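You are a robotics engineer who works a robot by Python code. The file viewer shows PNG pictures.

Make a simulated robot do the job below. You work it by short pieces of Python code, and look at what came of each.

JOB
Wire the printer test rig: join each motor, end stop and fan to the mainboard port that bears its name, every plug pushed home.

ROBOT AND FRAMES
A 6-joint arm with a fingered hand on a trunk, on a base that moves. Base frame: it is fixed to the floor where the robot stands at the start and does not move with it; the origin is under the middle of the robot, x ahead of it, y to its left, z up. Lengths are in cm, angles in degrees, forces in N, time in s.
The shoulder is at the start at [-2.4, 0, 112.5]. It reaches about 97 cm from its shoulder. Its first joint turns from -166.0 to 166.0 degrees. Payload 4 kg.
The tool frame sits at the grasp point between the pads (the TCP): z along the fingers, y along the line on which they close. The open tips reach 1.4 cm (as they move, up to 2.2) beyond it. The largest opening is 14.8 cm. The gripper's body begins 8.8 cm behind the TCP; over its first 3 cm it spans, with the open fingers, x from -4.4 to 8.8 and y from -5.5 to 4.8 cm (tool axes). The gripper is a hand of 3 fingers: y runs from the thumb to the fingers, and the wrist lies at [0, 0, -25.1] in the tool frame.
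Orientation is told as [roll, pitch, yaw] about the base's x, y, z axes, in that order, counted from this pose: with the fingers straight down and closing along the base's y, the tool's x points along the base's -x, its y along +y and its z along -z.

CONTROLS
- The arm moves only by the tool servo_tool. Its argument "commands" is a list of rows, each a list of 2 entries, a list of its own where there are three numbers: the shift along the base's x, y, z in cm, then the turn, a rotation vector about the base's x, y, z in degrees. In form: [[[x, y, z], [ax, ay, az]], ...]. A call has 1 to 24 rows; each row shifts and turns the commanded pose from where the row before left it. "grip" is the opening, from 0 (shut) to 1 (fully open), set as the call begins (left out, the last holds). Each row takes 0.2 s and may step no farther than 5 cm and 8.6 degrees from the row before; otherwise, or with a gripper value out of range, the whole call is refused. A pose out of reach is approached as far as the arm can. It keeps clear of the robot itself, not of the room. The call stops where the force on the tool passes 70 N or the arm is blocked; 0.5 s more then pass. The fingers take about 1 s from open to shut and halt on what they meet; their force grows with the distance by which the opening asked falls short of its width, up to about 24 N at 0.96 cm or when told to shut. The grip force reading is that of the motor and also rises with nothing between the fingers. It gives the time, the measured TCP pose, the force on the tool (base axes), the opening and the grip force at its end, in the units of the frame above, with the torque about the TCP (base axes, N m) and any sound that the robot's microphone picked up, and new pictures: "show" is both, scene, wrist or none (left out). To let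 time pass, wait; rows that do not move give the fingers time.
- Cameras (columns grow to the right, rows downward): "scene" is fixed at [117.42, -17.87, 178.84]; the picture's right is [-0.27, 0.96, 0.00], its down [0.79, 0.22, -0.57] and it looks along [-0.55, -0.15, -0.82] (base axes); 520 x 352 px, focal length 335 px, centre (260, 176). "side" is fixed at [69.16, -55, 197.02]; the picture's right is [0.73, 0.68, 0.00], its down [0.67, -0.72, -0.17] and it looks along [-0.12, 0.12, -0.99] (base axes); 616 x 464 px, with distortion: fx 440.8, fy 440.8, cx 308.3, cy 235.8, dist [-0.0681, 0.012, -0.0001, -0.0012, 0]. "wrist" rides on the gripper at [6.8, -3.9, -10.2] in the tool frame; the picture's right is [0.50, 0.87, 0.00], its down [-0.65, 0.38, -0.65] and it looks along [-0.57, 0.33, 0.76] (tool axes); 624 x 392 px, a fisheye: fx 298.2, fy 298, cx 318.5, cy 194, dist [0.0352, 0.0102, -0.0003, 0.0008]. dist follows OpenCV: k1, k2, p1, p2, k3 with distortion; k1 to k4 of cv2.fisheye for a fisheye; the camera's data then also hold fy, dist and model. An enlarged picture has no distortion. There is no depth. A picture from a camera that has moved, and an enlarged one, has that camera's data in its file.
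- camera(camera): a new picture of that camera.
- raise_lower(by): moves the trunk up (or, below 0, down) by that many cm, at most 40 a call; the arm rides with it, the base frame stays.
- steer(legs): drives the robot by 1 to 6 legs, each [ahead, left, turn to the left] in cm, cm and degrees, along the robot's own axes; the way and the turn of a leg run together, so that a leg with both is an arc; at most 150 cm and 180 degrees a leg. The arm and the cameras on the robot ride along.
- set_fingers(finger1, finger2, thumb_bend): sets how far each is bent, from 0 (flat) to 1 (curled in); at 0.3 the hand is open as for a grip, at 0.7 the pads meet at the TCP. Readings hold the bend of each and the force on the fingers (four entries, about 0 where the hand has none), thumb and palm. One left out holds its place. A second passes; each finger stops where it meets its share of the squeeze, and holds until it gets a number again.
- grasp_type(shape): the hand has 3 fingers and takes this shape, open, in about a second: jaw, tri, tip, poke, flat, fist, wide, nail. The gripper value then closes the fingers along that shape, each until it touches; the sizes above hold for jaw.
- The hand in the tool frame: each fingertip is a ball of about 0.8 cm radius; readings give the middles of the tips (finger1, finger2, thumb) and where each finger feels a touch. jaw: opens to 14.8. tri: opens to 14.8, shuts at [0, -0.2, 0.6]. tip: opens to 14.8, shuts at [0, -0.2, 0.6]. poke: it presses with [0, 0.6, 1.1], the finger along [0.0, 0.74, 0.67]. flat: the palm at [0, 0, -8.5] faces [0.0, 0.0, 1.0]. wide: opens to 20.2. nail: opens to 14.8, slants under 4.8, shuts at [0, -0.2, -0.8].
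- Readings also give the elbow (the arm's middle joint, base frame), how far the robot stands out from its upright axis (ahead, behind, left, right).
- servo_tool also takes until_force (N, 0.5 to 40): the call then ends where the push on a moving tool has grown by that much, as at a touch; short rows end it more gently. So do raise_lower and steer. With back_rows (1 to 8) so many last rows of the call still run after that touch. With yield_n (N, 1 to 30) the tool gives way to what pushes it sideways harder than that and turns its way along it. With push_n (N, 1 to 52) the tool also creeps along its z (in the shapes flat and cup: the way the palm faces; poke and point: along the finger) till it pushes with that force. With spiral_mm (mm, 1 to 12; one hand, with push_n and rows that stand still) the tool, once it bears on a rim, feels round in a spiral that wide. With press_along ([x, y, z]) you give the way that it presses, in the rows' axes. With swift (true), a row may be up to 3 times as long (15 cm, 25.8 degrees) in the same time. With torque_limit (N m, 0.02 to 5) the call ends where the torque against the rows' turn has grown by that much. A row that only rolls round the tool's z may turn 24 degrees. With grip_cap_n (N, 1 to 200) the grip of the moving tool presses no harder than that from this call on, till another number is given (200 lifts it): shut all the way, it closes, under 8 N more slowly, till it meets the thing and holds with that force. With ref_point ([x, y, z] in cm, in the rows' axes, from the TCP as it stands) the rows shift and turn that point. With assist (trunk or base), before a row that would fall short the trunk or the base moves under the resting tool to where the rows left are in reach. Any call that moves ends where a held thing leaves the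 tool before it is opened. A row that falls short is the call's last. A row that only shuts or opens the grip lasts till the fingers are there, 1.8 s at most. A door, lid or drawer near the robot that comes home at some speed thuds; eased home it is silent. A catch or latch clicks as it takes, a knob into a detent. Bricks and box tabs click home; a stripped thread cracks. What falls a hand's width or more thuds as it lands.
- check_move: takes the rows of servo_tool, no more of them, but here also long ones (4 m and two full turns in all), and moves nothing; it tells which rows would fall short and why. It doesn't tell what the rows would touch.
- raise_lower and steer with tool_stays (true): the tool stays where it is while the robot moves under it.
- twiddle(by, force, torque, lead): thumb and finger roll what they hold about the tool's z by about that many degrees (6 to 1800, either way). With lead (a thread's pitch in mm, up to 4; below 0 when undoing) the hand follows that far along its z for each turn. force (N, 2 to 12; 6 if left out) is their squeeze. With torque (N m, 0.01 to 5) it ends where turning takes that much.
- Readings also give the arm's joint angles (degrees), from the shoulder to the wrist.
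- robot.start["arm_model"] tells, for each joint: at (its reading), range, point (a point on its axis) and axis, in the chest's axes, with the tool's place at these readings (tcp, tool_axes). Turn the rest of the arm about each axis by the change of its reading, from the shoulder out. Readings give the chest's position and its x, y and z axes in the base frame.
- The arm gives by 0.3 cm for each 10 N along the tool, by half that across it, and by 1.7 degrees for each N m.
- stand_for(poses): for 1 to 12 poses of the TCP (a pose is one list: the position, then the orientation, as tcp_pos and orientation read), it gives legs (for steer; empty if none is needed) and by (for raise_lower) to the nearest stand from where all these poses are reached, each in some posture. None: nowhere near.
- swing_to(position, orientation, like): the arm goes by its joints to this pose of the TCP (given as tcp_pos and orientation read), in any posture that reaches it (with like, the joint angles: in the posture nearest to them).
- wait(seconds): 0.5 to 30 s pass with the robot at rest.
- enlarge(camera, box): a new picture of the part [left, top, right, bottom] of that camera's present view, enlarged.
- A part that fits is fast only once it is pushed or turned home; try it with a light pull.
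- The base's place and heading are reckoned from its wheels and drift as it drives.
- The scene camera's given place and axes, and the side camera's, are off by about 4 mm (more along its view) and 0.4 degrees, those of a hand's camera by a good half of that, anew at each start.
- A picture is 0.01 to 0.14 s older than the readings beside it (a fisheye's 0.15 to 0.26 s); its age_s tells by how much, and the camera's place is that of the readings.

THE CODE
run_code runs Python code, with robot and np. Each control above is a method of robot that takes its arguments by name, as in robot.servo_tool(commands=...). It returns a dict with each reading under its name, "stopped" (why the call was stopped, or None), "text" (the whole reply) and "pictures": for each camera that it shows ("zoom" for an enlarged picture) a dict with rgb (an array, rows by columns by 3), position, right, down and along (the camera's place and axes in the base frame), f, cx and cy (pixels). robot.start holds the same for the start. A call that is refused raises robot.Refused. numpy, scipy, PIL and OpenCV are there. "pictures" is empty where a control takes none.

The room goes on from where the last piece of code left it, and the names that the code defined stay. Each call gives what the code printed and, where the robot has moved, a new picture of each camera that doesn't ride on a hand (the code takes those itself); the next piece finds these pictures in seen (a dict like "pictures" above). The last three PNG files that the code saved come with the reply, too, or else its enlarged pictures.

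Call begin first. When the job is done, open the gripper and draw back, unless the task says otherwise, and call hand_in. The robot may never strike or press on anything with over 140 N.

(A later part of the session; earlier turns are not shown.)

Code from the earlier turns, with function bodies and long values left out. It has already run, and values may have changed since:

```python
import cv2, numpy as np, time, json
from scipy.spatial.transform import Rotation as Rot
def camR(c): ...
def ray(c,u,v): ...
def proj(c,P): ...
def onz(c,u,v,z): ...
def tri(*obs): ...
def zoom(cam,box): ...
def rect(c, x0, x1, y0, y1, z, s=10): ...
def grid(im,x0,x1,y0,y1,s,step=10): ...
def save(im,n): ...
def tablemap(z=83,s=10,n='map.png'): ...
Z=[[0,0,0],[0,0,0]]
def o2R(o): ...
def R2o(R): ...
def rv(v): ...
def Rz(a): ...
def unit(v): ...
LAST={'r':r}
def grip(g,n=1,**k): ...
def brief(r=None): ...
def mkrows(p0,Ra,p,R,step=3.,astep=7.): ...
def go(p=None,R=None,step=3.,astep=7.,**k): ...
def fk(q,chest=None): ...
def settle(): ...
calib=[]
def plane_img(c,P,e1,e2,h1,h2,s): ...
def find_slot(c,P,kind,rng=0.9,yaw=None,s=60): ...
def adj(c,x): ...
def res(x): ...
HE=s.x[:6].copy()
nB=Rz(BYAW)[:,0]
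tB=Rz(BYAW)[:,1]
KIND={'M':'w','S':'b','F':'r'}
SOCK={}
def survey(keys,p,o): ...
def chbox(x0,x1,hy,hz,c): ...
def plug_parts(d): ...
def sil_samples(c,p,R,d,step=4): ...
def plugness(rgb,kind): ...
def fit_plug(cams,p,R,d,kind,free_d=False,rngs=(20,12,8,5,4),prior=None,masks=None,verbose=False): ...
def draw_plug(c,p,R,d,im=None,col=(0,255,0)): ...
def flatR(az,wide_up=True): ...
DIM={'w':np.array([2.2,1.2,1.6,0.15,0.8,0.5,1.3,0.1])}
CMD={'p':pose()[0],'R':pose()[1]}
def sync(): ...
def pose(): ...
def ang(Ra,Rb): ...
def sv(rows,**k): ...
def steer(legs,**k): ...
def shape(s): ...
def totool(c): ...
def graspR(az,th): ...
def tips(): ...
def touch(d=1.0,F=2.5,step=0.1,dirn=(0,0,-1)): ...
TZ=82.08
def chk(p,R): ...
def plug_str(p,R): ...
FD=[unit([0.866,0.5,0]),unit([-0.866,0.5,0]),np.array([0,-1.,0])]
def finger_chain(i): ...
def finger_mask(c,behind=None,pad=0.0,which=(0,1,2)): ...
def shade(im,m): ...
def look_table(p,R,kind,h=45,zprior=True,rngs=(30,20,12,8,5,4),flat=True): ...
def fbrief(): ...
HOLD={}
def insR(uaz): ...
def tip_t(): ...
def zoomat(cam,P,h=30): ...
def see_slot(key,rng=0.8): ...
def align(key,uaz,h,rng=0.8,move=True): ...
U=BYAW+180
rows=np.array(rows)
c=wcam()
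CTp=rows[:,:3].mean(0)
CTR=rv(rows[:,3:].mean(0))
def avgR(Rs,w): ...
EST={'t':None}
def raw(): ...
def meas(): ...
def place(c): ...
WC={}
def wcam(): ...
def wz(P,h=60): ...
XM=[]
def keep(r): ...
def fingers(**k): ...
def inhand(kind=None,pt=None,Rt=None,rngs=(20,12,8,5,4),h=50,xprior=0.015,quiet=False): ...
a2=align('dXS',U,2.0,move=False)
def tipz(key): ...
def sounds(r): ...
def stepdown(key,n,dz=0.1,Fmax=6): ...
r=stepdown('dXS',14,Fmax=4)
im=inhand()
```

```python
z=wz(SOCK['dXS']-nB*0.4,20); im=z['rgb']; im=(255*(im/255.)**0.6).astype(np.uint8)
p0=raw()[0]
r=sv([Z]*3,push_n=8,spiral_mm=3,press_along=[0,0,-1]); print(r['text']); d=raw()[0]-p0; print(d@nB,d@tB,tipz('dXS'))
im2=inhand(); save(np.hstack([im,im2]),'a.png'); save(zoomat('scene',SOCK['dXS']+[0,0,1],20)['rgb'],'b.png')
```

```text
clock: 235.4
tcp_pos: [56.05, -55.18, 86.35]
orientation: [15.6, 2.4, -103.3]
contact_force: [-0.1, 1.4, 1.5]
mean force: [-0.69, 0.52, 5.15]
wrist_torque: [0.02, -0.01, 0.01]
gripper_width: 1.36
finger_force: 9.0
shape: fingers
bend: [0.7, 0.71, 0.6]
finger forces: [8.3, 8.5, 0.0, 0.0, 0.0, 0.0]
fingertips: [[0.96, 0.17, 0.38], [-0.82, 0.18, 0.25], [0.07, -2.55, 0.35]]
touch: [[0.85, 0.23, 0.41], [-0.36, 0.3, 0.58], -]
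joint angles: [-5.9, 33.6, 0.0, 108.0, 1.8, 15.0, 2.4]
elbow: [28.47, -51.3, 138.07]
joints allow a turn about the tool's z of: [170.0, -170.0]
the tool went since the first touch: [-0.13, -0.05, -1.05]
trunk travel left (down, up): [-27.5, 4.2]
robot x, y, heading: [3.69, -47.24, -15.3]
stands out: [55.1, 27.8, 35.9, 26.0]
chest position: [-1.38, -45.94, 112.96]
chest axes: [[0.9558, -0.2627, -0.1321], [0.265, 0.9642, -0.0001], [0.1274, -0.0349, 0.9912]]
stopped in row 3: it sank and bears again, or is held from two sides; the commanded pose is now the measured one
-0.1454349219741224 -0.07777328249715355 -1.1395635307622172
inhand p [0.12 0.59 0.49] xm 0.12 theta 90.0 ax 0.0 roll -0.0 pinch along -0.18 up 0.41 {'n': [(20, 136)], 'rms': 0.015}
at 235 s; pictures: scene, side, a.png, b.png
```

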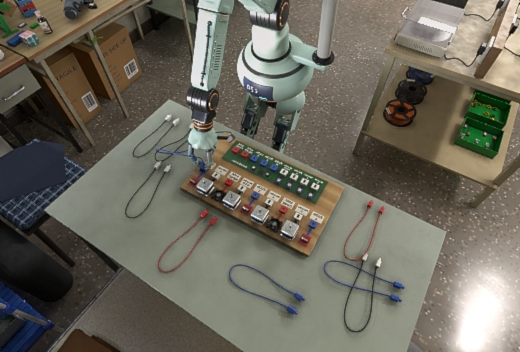

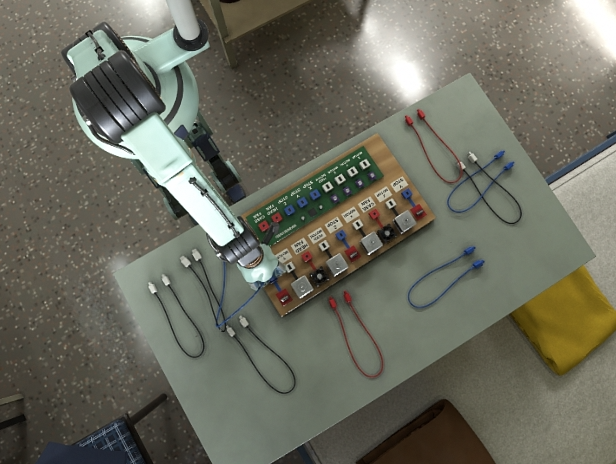

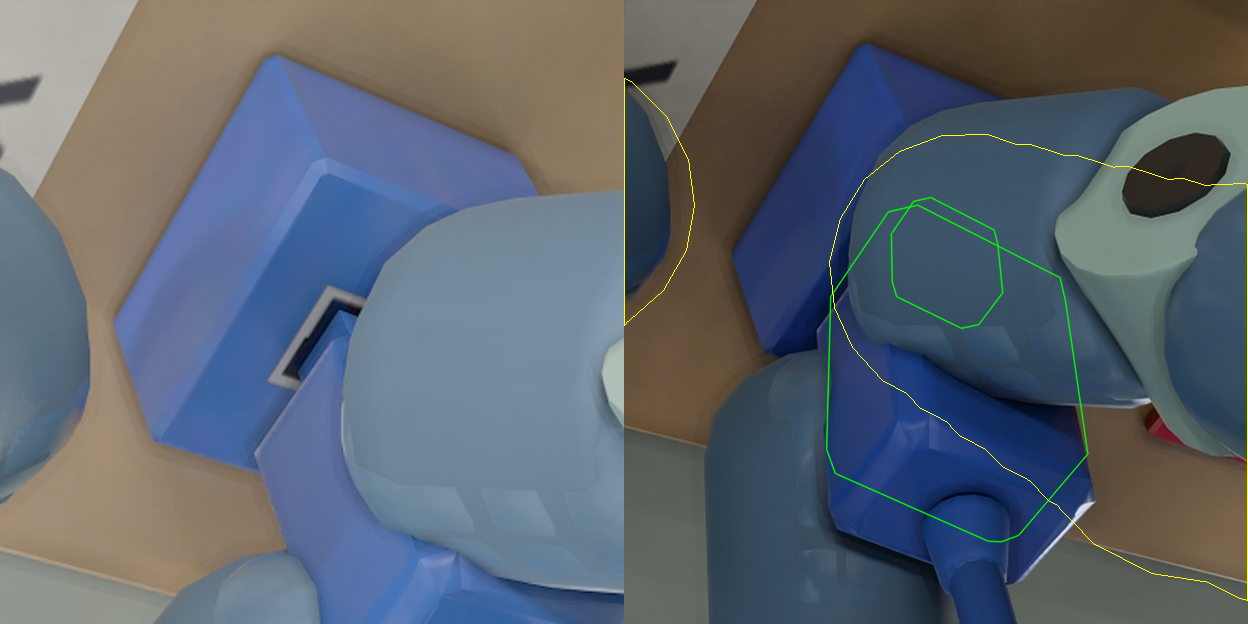

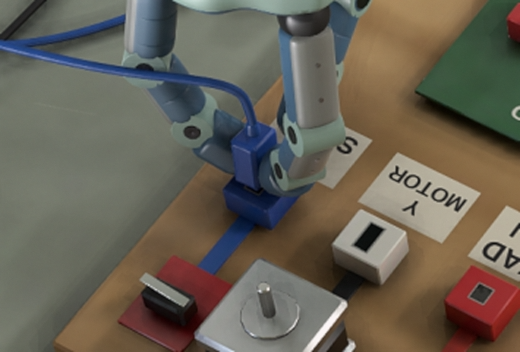

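```python
def gam(im,g=0.6): return (255*(im/255.)**g).astype(np.uint8)
sa=zoomat('scene',SOCK['dXS']+[0,0,1],12)
for i in range(4):
    r=sv([[[0,0,0.15],[0,0,0]],Z,Z]); print(r['mean force'],r['tcp_pos'],sounds(r))
go(pose()[0]+[0,0,1.5],step=0.5); settle(); fbrief()
sb=zoomat('scene',SOCK['dXS']+[0,0,2],14)
Rt=np.c_[[0,-np.cos(1.3),np.sin(1.3)],[1,0,0],np.cross([0,-np.cos(1.3),np.sin(1.3)],[1,0,0])]
im=inhand('b',np.array([0.15,0.75,-0.1]),Rt,rngs=(30,25,20,12,8,5,4)); save(im,'a.png'); save(np.hstack([gam(sa['rgb']),gam(sb['rgb'])]),'b.png')
```

```text
[-0.19, 2.67, -1.77] [56.06, -55.19, 86.38] []
[-0.42, 1.65, -4.8] [56.11, -55.09, 86.32] []
[-0.49, 2.19, -5.03] [55.97, -55.22, 86.63] []
[0.1, 0.58, -0.49] [55.96, -55.33, 86.82] []
bend [0.7, 0.71, 0.6] tips [[0.96, 0.17, 0.38], [-0.82, 0.18, 0.25], [0.07, -2.55, 0.35]] ff [7.4, 7.5, 0.0, 0.0, 0.0, 0.0] touch [[0.77, 0.16, 0.52], [-0.49, 0.3, 0.52], None] F [1.1, 0.3, -0.1]
inhand p [ 0.12  0.55 -0.03] xm 0.13 theta 86.3 ax 4.1 roll 1.3 pinch along 0.36 up 0.35 {'n': [(60, 145)], 'rms': 0.018}
at 240 s; pictures: scene, side, a.png, b.png
```

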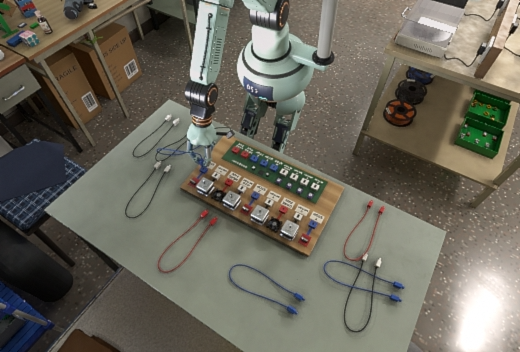

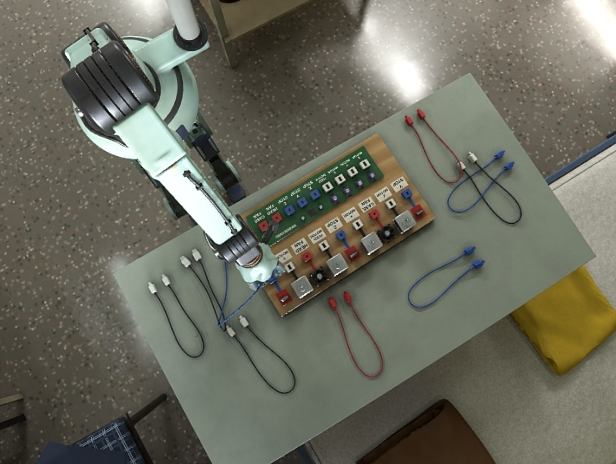

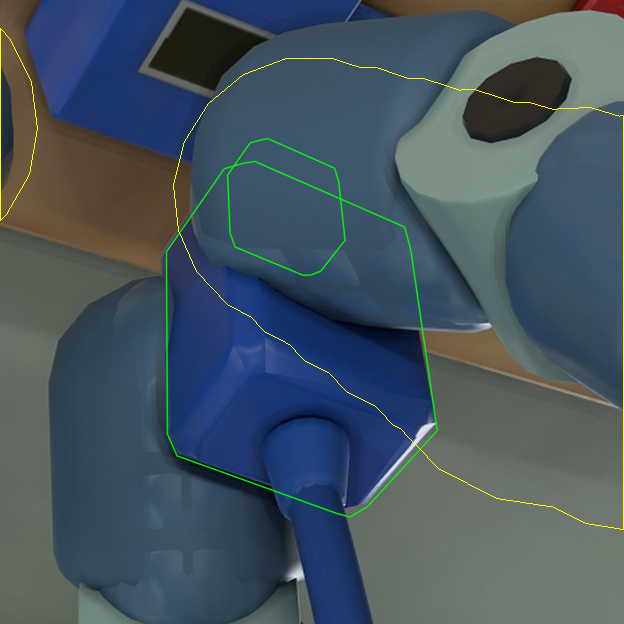

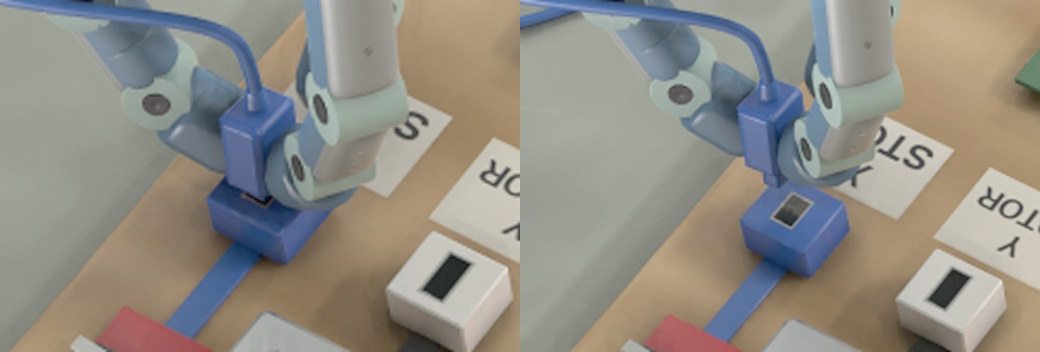

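```python
def scene_local(key,Q,P,h=22,cam='scene',rng=1.0):
    z=zoomat(cam,P,h); Qs,sc=find_slot(z,Q,KIND[key[2]],rng=rng)
    z=dict(z); z['position']=z['position']+(Q-Qs); return z,Q-Qs,sc
def inhand2(key,Q,rngs=(12,8,5,4,4),show=True):
    kind=HOLD['kind']; pt,Rt=HOLD['p'],HOLD['R']
    wcam(); p,R=meas(); z=wz(p+R@(pt+Rt[:,0]*0.3),50); m=finger_mask(z,which=(0,2),pad=-0.05)
    zs,off,sc=scene_local(key,Q,(Q+p+R@pt)/2)
    zs['rgb']=cv2.resize(zs['rgb'],None,fx=2,fy=2,interpolation=cv2.INTER_CUBIC); zs['f']*=2; zs['cx']=zs['cx']*2+0.5; zs['cy']=zs['cy']*2+0.5
    ms=finger_mask(zs,np.linalg.norm(p+R@pt-zs['position'])+0.2,pad=-0.1)
    pw,Rw,d,q=fit_plug([z,zs],p+R@pt,R@Rt,DIM[kind],kind,rngs=rngs,masks=[m,ms])
    pt,Rt=R.T@(pw-p),R.T@Rw; a=Rt[:,0]; k=1 if abs(Rt[0,1])>abs(Rt[0,2]) else 2
    print('2view p',pt,'theta %.1f ax %.1f roll %.1f'%(np.degrees(np.arctan2(a[2],-a[1])),np.degrees(a[0]),np.degrees(Rt[0,3-k])),q,'scene off',off,round(sc,2))
    return pt,Rt,np.hstack([shade(draw_plug(z,pw,Rw,d),m),shade(draw_plug(zs,pw,Rw,d),ms)[40:664,200:824]])
go(pose()[0]+[0,0,1.2],step=0.6); settle()
Q,sc,_=see_slot('dXS'); print(Q,sc)
pt,Rt,im=inhand2('dXS',Q,rngs=(20,15,12,8,5,4)); save(im,'a.png')
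```

```text
[ 56.93 -55.22  85.04] 0.8790150284767151
2view p [-0.02  0.59  0.16] theta 82.9 ax 4.7 roll -2.6 {'n': [(53, 144), (88, 150)], 'rms': 0.016} scene off [0.43 0.12 0.  ] 0.83
at 243 s; pictures: scene, side, a.png
```

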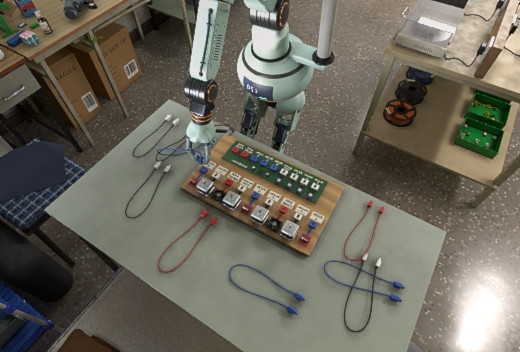

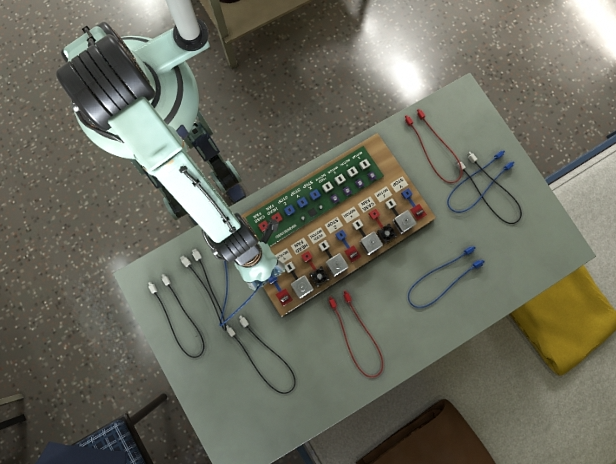

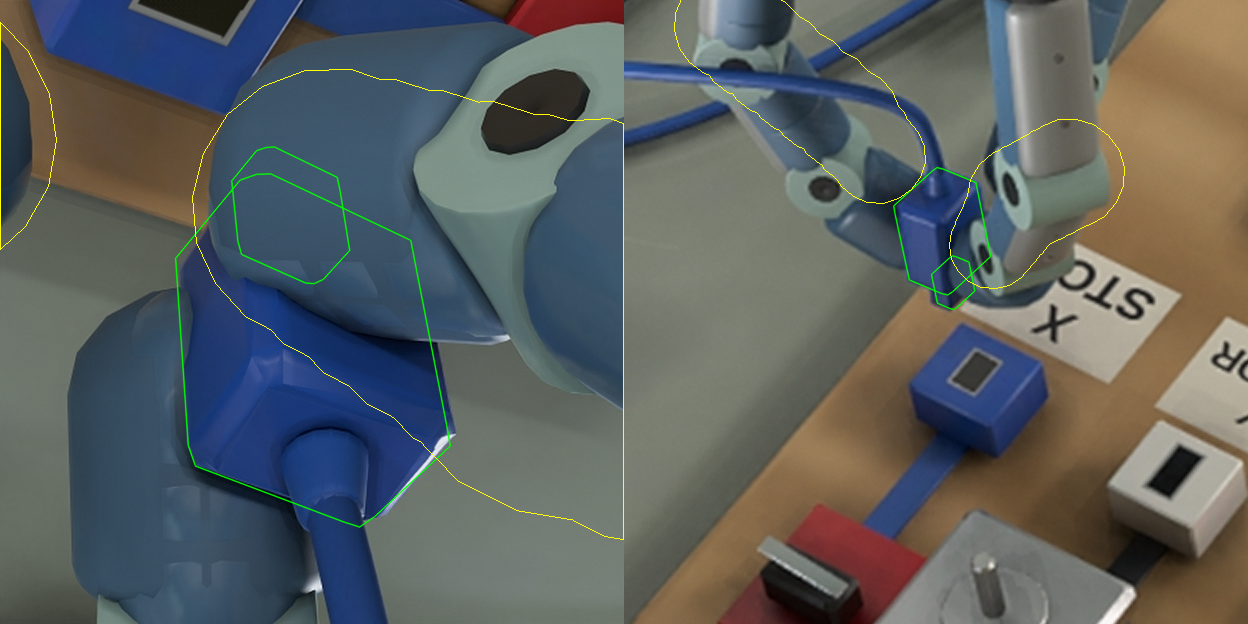

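```python
go(pose()[0]+[0,0,3],step=1.5)
R=graspR(80,50); Pn=np.array([0,0.3,0.45])
go(np.array([52,-61.5,89])-R@Pn,R,step=1.5,astep=5); go(np.array([52,-61.5,84.4])-R@Pn,R,step=1.0); settle(); brief()
for i in range(12):
    r=sv([[[0,0,-0.12],[0,0,0]],Z]); t=tips(); print(t[:2,2],r['contact_force'],r['finger forces'][:2])
    if t[:2,2].mean()<83.3 or r['contact_force'][2]>7: break
save(wz([52,-61.5,83],70)['rgb'],'a.png')
```

```text
t 254.8 p [52.06, -61.73, 84.84] o [-49.8, -0.2, 170.0] F [0.5, 0.6, -1.0] T [-0.01, -0.01, 0.0] w 1.33 ff 7.2 q [19.9, 55.0, 0.0, 81.7, 48.9, 72.4, 33.2]   []
[84.34 84.42] [0.2, -0.6, -0.5] [6.8, 6.8]
[84.29 84.37] [-0.4, 0.5, 0.1] [6.8, 6.7]
[84.19 84.27] [1.6, 0.1, 0.4] [6.8, 6.9]
[83.88 83.96] [0.4, 0.6, 0.1] [6.7, 6.8]
[83.81 83.89] [-0.1, 0.1, 0.2] [6.9, 6.9]
[83.71 83.79] [-0.6, 0.4, -0.2] [6.9, 6.9]
[83.58 83.66] [-1.0, 0.3, 0.4] [6.8, 6.8]
[83.6  83.68] [-0.2, -0.3, -0.5] [6.9, 6.8]
[83.42 83.5 ] [-0.1, -0.2, 0.8] [7.1, 7.3]
[83.37 83.45] [-0.4, -1.2, 2.1] [7.4, 7.5]
[83.27 83.33] [-0.1, -0.7, 3.3] [7.6, 7.8]
at 261 s; pictures: scene, side, a.png
```

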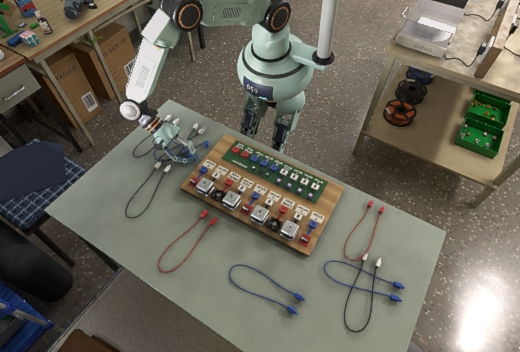

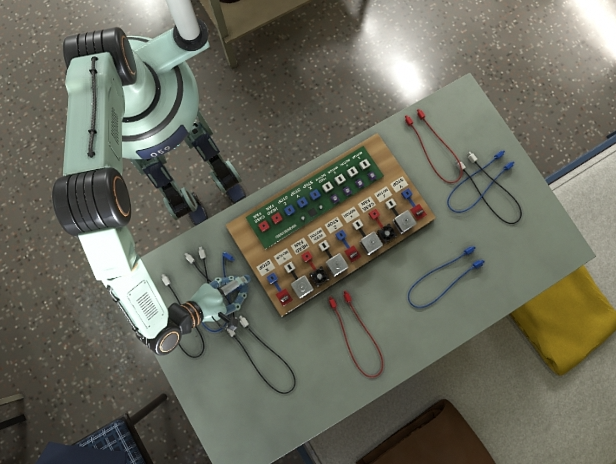

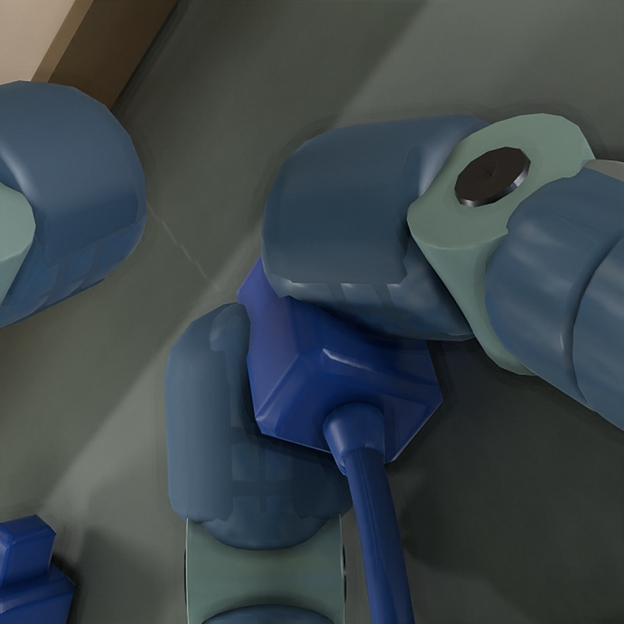

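```python
go(pose()[0]+[0,0,0.15]); fingers(finger1=0.66,finger2=0.66); fingers(finger1=0.635,finger2=0.635); fbrief()
R=pose()[1]; go(pose()[0]+[0,0,1.0],step=0.5); go(pose()[0]-R[:,2]*3,step=1); settle()
save(wz([52,-61.5,83],60)['rgb'],'a.png'); save(zoomat('side',[50,-65,83],60)['rgb'],'b.png')
```

```text
bend [0.65, 0.65, 0.6] tips [[1.57, 0.77, 0.5], [-1.51, 0.77, 0.6], [-0.01, -2.59, 0.56]] ff [2.1, 3.5, 0.1, 0.0, 0.1, 0.0] touch [[1.87, 1.49, 1.03], [-1.77, 1.37, 1.07], None] F [0.2, -0.3, 5.7]
STOPPED stopped in row 2: the held thing left the tool; the commanded pose is now the measured one
at 267 s; pictures: scene, side, a.png, b.png
```

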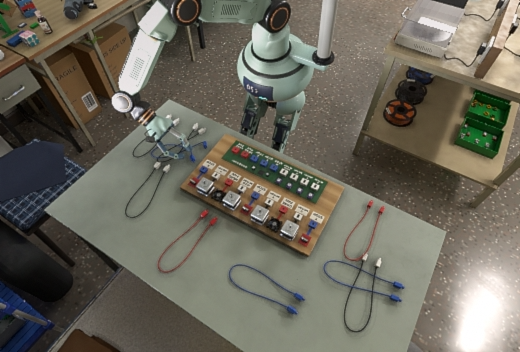

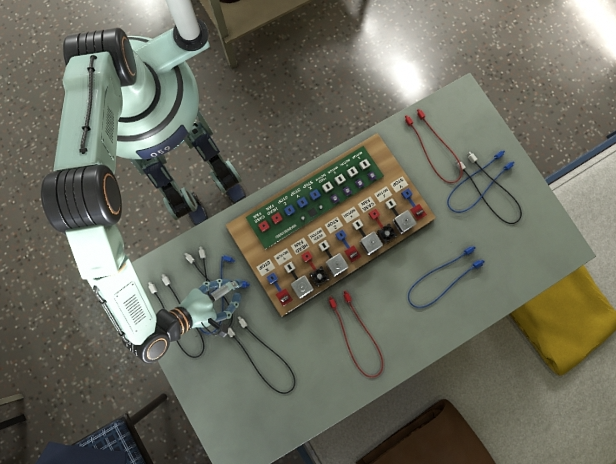

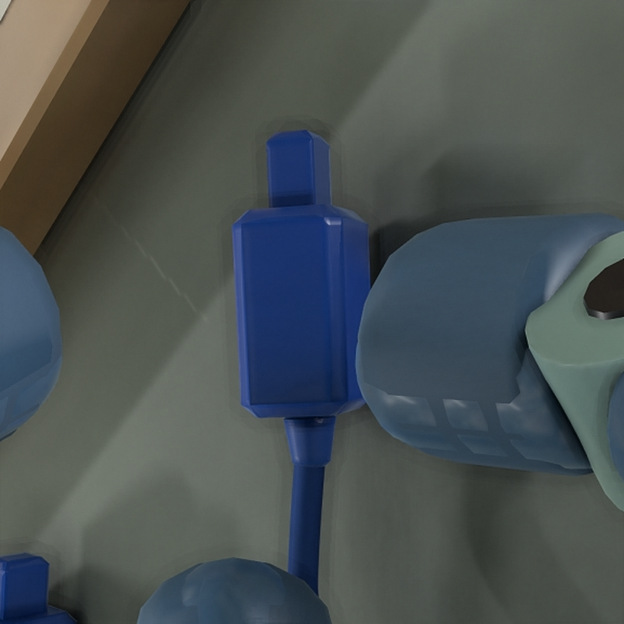

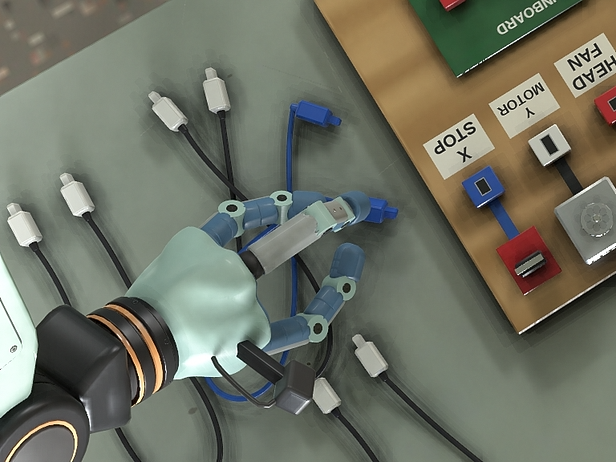

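```python
def seed(c,rear,tip,wide_up=True,z=None):
    z=TZ+(0.8 if wide_up else 0.6) if z is None else z
    A=onz(c,*rear,z);B=onz(c,*tip,z); a=unit(B-A); az=np.degrees(np.arctan2(a[1],a[0]))
    return (A+B)/2-0.4*a,flatR(az,wide_up)
def azof(R): return np.degrees(np.arctan2(R[1,0],R[0,0]))
def wideup(R): return abs(R[2,2])>abs(R[2,1])
PL={}
def hover(kind,pp,Rp,th=52,back=3.2,lift=0,b=0.632,thumb=0.59):
    R=graspR(azof(Rp),th); Pn=np.array([0,0.8,0.6])
    if not wideup(Rp): b-=0.014
    fingers(finger1=b,finger2=b,thumb_bend=thumb)
    tgt=pp-R@Pn-R[:,2]*back
    if lift: go(tgt+[0,0,lift],R)
    go(tgt,R,step=1.5,astep=5); settle()
    pp,Rp,im=look_table(pp,Rp,kind); PL.update(kind=kind,p=pp,R=Rp,th=th,b=b); return im
def descend(behind=0.25,Fstop=3,zmin=None):
    pp,Rp,th=PL['p'],PL['R'],PL['th']; az=azof(Rp); R=graspR(az,th); a=Rz(az)[:,0]
    t=np.array(LAST['r']['fingertips']); mid=(t[0]+t[1])/2
    Pn=np.array([mid[0],0.62 if wideup(Rp) else 0.74,0.58])
    pin=pp-behind*a
    go(pin+[0,0,1.5]-R@Pn,R,step=1.2,astep=4)
    # lowest finger ball ends 0.9 above the surface
    zs=pp[2]-(0.8 if wideup(Rp) else 0.6)
    low=min((pose()[0]+R@t[i])[2] for i in (0,1)); d=low-(zs+0.88)
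    n=int(np.ceil(d/0.15)); r=sv([[[0,0,-d/n],[0,0,0]]]*n,until_force=Fstop); r=settle()
    print('down: tips z',tips()[:2,2],'F',r['mean force'],'touch',r.get('touch'))
def pinch(sq=0.9):
    b0=0.66 if wideup(PL['R']) else 0.648
    fingers(finger1=b0,finger2=b0)
    low=tips()[:2,2].min(); zs=PL['p'][2]-(0.8 if wideup(PL['R']) else 0.6)
    d=np.clip(low-(zs+0.8),0,0.25)
    sv([[[0,0,-d],[0,0,0]],Z])
    fingers(finger1=0.74,finger2=0.74); p,R=meas(); t=np.array(LAST['r']['fingertips']); m0=(t[0]+t[1])/2
    pt=R.T@(PL['p']-p); Rt=R.T@flatR(azof(pose()[1]@np.array([[0,0,0],[-1,0,0],[1,0,0.]])),wideup(PL['R']))
    fingers(finger1=sq,finger2=sq); fbrief(); t=np.array(LAST['r']['fingertips']); m1=(t[0]+t[1])/2
    pt=pt+m1-m0; pt[0]=m1[0]; HOLD.update(kind=PL['kind'],p=pt,R=Rt)
z=wz([52,-61.5,83],60); pp,Rp=seed(z,(305,400),(298,140)); print(plug_str(pp,Rp))
pp,Rp,im=look_table(pp,Rp,'b')
im2=hover('b',pp,Rp,th=54); save(np.hstack([im,im2]),'a.png'); brief()
```

```text
p [ 52.08 -61.2   82.88] az 34.5 el 0.0 roll 0.0
plug p [ 52.08 -61.3   82.93] az 34.3 el 2.0 roll 23.3 {'n': [(129, 168)], 'rms': 0.017}
plug p [ 52.17 -61.26  82.89] az 33.8 el 2.3 roll 24.5 {'n': [(121, 156)], 'rms': 0.018}
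t 271.0 p [49.79, -62.8, 85.71] o [-53.8, -0.2, 124.4] F [0.5, 0.4, 0.7] T [0.03, 0.01, -0.01] w 2.79 ff 0.2 q [24.9, 43.4, 0.0, 117.7, 96.8, 54.7, 15.5]   []
at 271 s; pictures: scene, side, a.png
```

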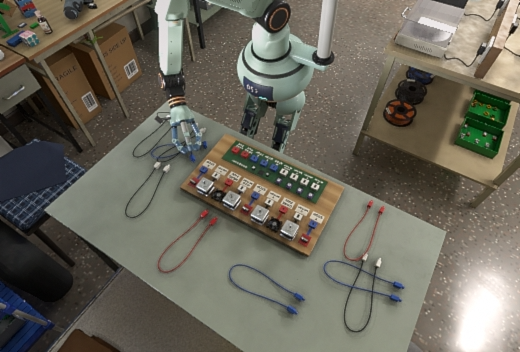

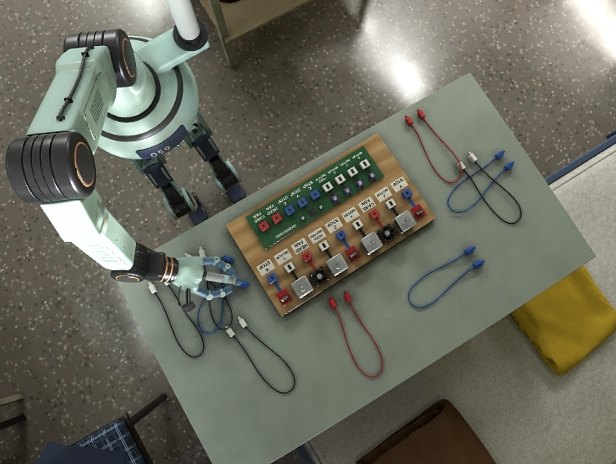

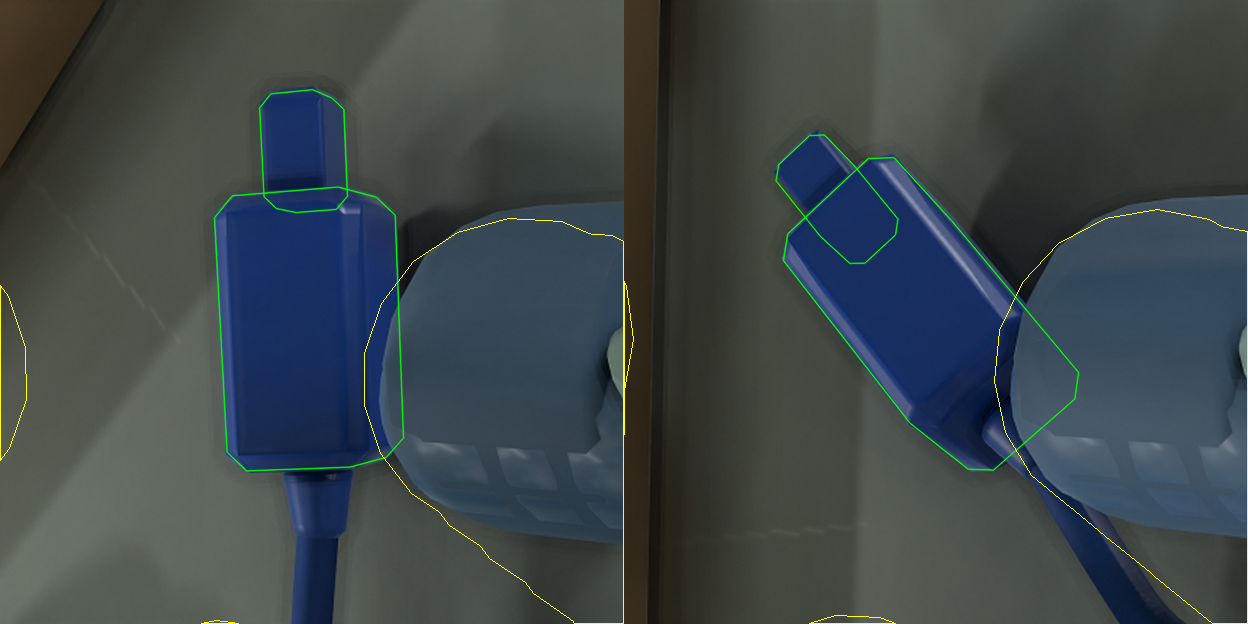

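```python
im0=hover('b',PL['p'],PL['R'],th=45,b=0.625)
descend(behind=0.3); im1=wz(PL['p'],50)['rgb']
pinch(1.0)
go(pose()[0]+[0,0,2.5],step=0.8); settle(); fbrief()
im2=inhand(rngs=(30,20,12,8,5,4)); save(np.hstack([im0,im1,im2]),'a.png')
```

```text
plug p [ 52.14 -61.3   82.88] az 33.9 el 2.0 roll 23.3 {'n': [(124, 157)], 'rms': 0.017}
down: tips z [82.95 82.99] F [-0.31, -0.22, 0.06] touch None
bend [0.7, 0.69, 0.59] tips [[1.06, 0.05, 0.42], [-1.19, 0.12, 0.48], [0.08, -2.82, 0.64]] ff [9.8, 9.7, 0.0, 0.0, 0.0, 0.0] touch [[0.64, -0.05, 0.46], [-0.61, 0.11, 0.48], None] F [-0.4, -0.4, 0.6]
bend [0.7, 0.69, 0.59] tips [[1.06, 0.05, 0.42], [-1.19, 0.12, 0.48], [0.08, -2.82, 0.64]] ff [9.7, 9.7, 0.0, 0.0, 0.0, 0.0] touch [[0.59, 0.01, 0.44], [-0.57, 0.13, 0.48], None] F [-0.9, 0.0, -0.3]
inhand p [-0.01 -0.05  0.54] xm -0.00 theta 52.8 ax -3.8 roll 0.4 pinch along -0.15 up -0.05 {'n': [(48, 153)], 'rms': 0.018}
at 281 s; pictures: scene, side, a.png
```

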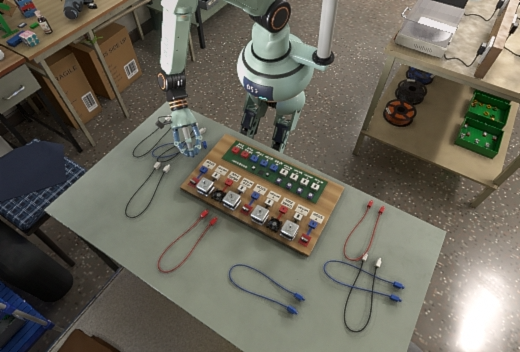

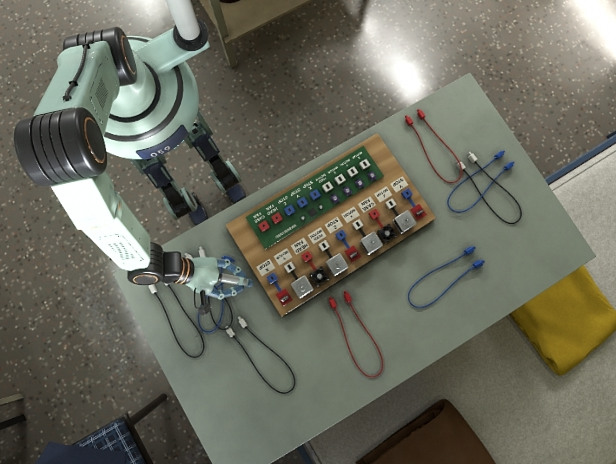

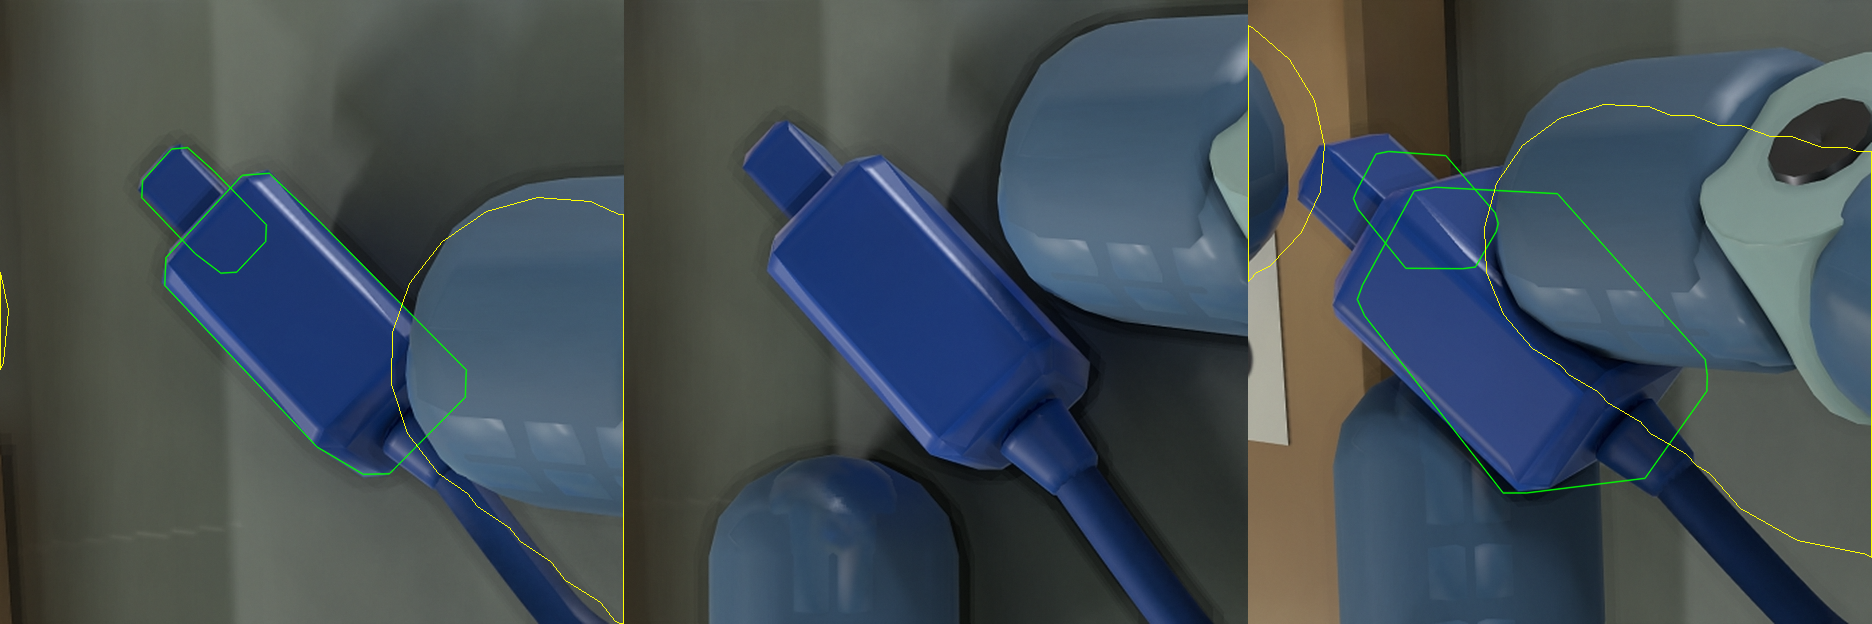

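```python
def Rtheta(th,narrow=True):
    a=np.array([0,-np.cos(np.radians(th)),np.sin(np.radians(th))]); R=np.c_[a,[1,0,0],np.cross(a,[1,0,0])]
    return R if narrow else R@rv([90,0,0])
def region(rgb,kind):
    g=cv2.GaussianBlur(rgb.astype(np.float32),(0,0),1.5); R,G,B=g[...,0],g[...,1],g[...,2]; S_=R+G+B+15
    if kind=='w': return ((abs(R-B)/S_<0.045)&(abs(G-R)/S_<0.022)&(S_>200)).astype(np.float32)
    return plugness(rgb,kind)
def coarse(z,m,kind,xm,narrow,pt,th0,dth=25,dp=0.7):
    p,R=meas(); k=4; Pm=cv2.resize(region(z['rgb'],kind),None,fx=1/k,fy=1/k,interpolation=cv2.INTER_AREA)
    mm=cv2.resize(m.astype(np.float32),None,fx=1/k,fy=1/k,interpolation=cv2.INTER_AREA)
    Wt=np.where(mm>0.5,np.maximum(Pm-0.5,0),Pm-0.5); parts=plug_parts(DIM[kind]); best=(-1e9,)
    buf=np.zeros(Wt.shape,np.uint8)
    for th in th0+np.arange(-dth,dth+1,5):
        Rt=Rtheta(th,narrow); Vs=[V@(R@Rt).T for V in parts]
        for y in pt[1]+np.arange(-dp,dp+.01,0.1):
            for zz in pt[2]+np.arange(-dp,dp+.01,0.1):
                c0=p+R@[xm,y,zz]; buf[:]=0
                for V in Vs: cv2.fillConvexPoly(buf,cv2.convexHull((proj(z,c0+V)/k*16).astype(np.int32)),1,8,4)
                s=(Wt*buf).sum()
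                if s>best[0]: best=(s,np.array([xm,y,zz]),Rt)
    return best[1],best[2]
def finger_chain(i):
    tip=np.array(LAST['r']['fingertips'][i]); e=FD[i]; rt=tip@e
    sl=np.clip(1.35-0.2*(rt-1.7),0.2,1.6)+np.clip(1.6-rt,0,0.7)*0.8
    dip=tip+e*sl-np.array([0,0,np.sqrt(2.75**2-sl**2)]); s2=np.clip(2.04-0.33*(rt-1.7),0,2.4)
    pip=dip+e*s2-np.array([0,0,np.sqrt(3.2**2-s2**2)])
    return tip,dip,pip
def inhand(search=False,rngs=(12,8,5,4),h=52,xprior=0.015,quiet=False):
    kind,pt,Rt=HOLD['kind'],HOLD['p'],HOLD['R']
    wcam(); p,R=meas(); z=wz(p+R@(pt+Rt[:,0]*0.3),h); m=finger_mask(z,which=(0,2),pad=-0.05)
    t=np.array(LAST['r']['fingertips']); xm=np.mean(XM[-10:]+[(t[0,0]+t[1,0])/2])
    k=1 if abs(Rt[0,1])>abs(Rt[0,2]) else 2
    if search:
        a=Rt[:,0]; pt,Rt=coarse(z,m,kind,xm,k==1,pt,np.degrees(np.arctan2(a[2],-a[1])))
    def pr(pp,RR):
        a=R.T@(pp-p); b=R.T@RR
        return [(a[0]-xm)/xprior,b[0,0]/0.03,b[0,3-k]/0.03]
    pw,Rw,d,q=fit_plug([z],p+R@pt,R@Rt,DIM[kind],kind,prior=pr,rngs=rngs,masks=[m])
    HOLD.update(p=R.T@(pw-p),R=R.T@Rw,cam=z,q=q)
    a=HOLD['R'][:,0]; pin=(t[0]+t[1])/2; u=np.cross([1,0,0],a); HOLD['theta']=np.degrees(np.arctan2(a[2],-a[1]))
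    if not quiet: print('inhand p',HOLD['p'],'xm %.2f theta %.1f'%(xm,HOLD['theta']),'ax %.1f'%np.degrees(a[0]),'roll %.1f'%np.degrees(HOLD['R'][0,3-k]),'pinch along %.2f up %.2f'%((pin-HOLD['p'])@a,(pin-HOLD['p'])@u),q)
    return shade(draw_plug(z,pw,Rw,d),m)
t0=time.time(); ims=[inhand(True)]; print(time.time()-t0)
for b in [0.64,0.66]:
    fingers(thumb_bend=b); fbrief(); ims.append(inhand(True))
save(np.hstack(ims),'a.png')
```

```text
inhand p [-0.02 -0.19  0.59] xm -0.00 theta 37.9 ax -2.0 roll 0.8 pinch along -0.30 up -0.06 {'n': [(95, 162)], 'rms': 0.013}
3.7051565647125244
bend [0.69, 0.69, 0.62] tips [[1.06, 0.13, 0.52], [-1.05, 0.21, 0.51], [-0.04, -1.98, 0.43]] ff [10.0, 10.1, 0.0, 0.0, 0.9, 0.0] touch [[0.59, -0.01, 0.4], [-0.57, 0.09, 0.52], [-0.07, -1.33, 0.78]] F [0.0, -0.4, -0.1]
inhand p [-0.   -0.08  0.62] xm 0.01 theta 38.9 ax -2.4 roll -0.8 pinch along -0.26 up -0.08 {'n': [(67, 161)], 'rms': 0.013}
bend [0.7, 0.7, 0.69] tips [[1.04, 0.07, 0.42], [-1.04, 0.25, 0.4], [-0.07, -1.18, 0.68]] ff [9.0, 9.0, 0.0, 0.0, 2.1, 0.0] touch [[0.56, 0.21, 0.72], [-0.61, 0.3, 0.68], [-0.09, -0.55, 0.88]] F [-0.2, -0.4, -0.2]
inhand p [-0.02  0.27  0.71] xm -0.01 theta 68.8 ax -2.0 roll 1.9 pinch along -0.24 up 0.21 {'n': [(54, 145)], 'rms': 0.01}
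at 284 s; pictures: scene, side, a.png
```

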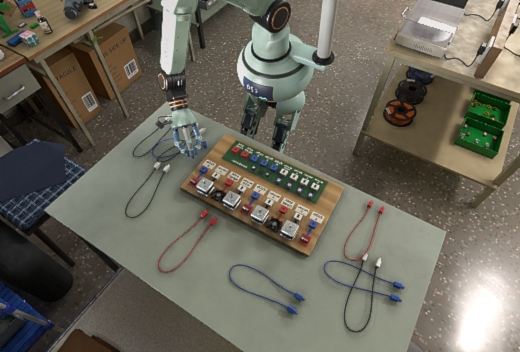

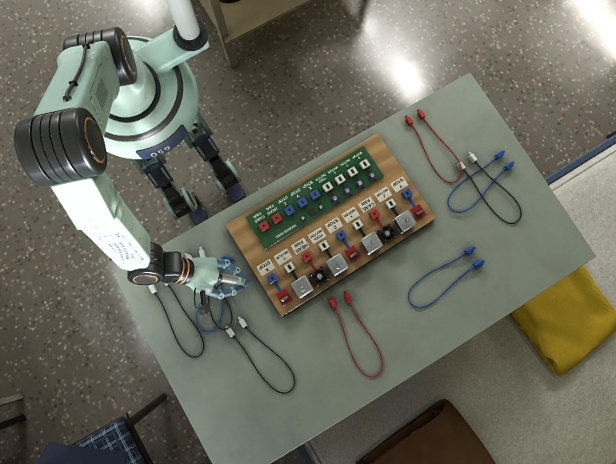

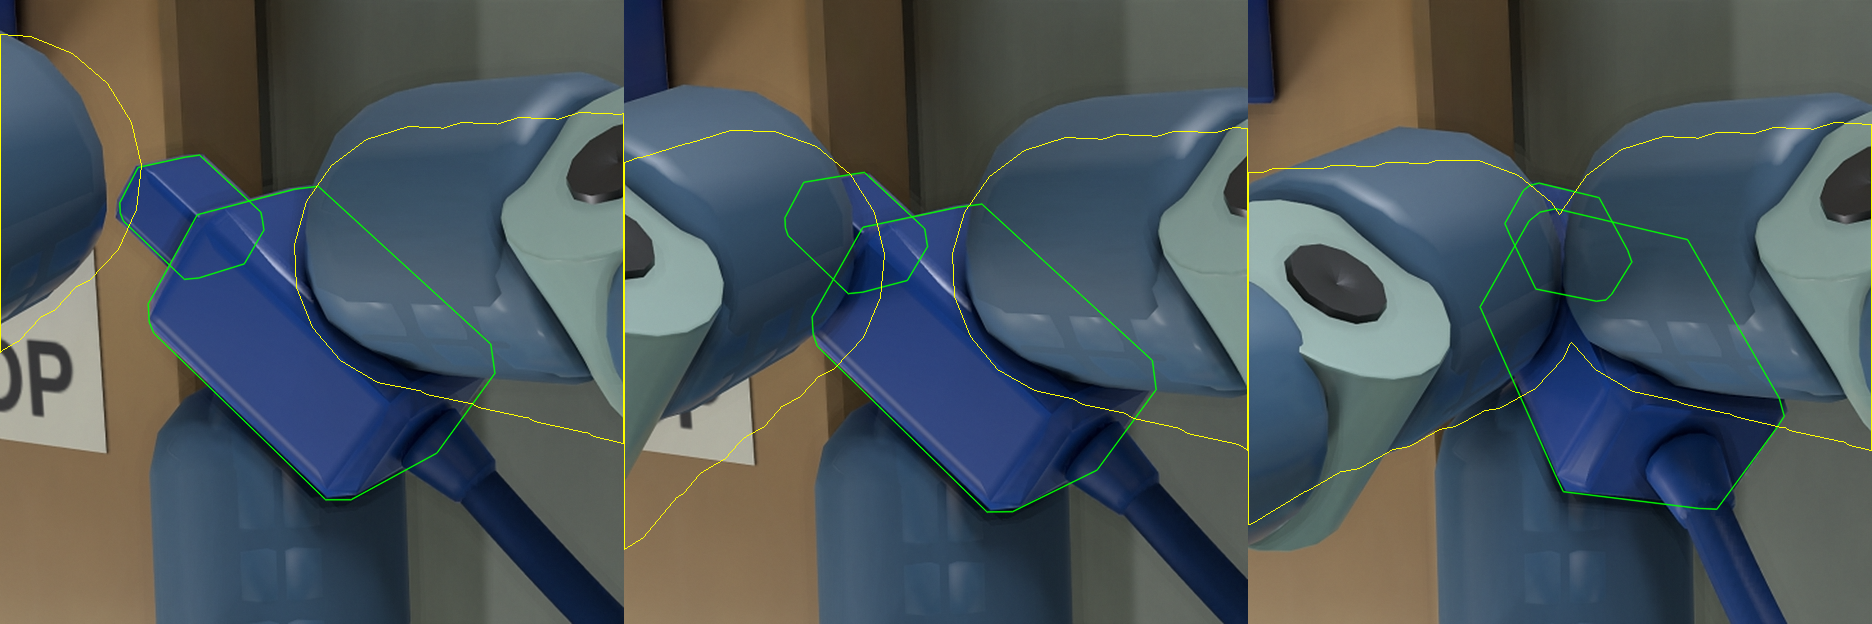

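```python
fingers(thumb_bend=0.59); im0=inhand(True)
go(pose()[0]+[0,0,6],step=1.5)
R=insR(U); tgt=SOCK['dXS']+[0,0,4]-R@tip_t(); print(R2o(R),chk(tgt,R))
go(tgt,R,step=1.5,astep=5); settle(); sv([Z]); sv([Z]); sv([Z])
a1=align('dXS',U,2.5); a2=align('dXS',U,2.5,move=False)
Q,sc,_=see_slot('dXS'); pt,Rt,im=inhand2('dXS',Q); save(np.vstack([a2,im]),'a.png')
```

```text
inhand p [-0.03  0.15  0.7 ] xm -0.02 theta 66.4 ax -2.7 roll 3.2 pinch along -0.25 up 0.14 {'n': [(89, 146)], 'rms': 0.011}
[  23.61    2.75 -107.33] every row is in reach
inhand p [-0.01  0.13  0.66] xm 0.00 theta 65.0 ax -3.6 roll 3.6 pinch along -0.21 up 0.10 {'n': [(85, 146)], 'rms': 0.012}
slot [ 56.88 -55.16  85.04] 0.9 tip-slot n,t,z [-0.03  0.19  4.14] tilt [-0.02 -0.01 -1.  ]
inhand p [-0.01  0.13  0.65] xm 0.00 theta 65.2 ax -3.7 roll 3.4 pinch along -0.20 up 0.09 {'n': [(84, 145)], 'rms': 0.012}
slot [ 56.87 -55.16  85.04] 0.87 tip-slot n,t,z [0.01 0.01 2.49] tilt [ 0.   -0.01 -1.  ]
2view p [-0.09  0.17  0.79] theta 63.2 ax -2.9 roll 4.6 {'n': [(89, 149), (65, 134)], 'rms': 0.016} scene off [0.36 0.18 0.  ] 0.84
at 295 s; pictures: scene, side, a.png
```

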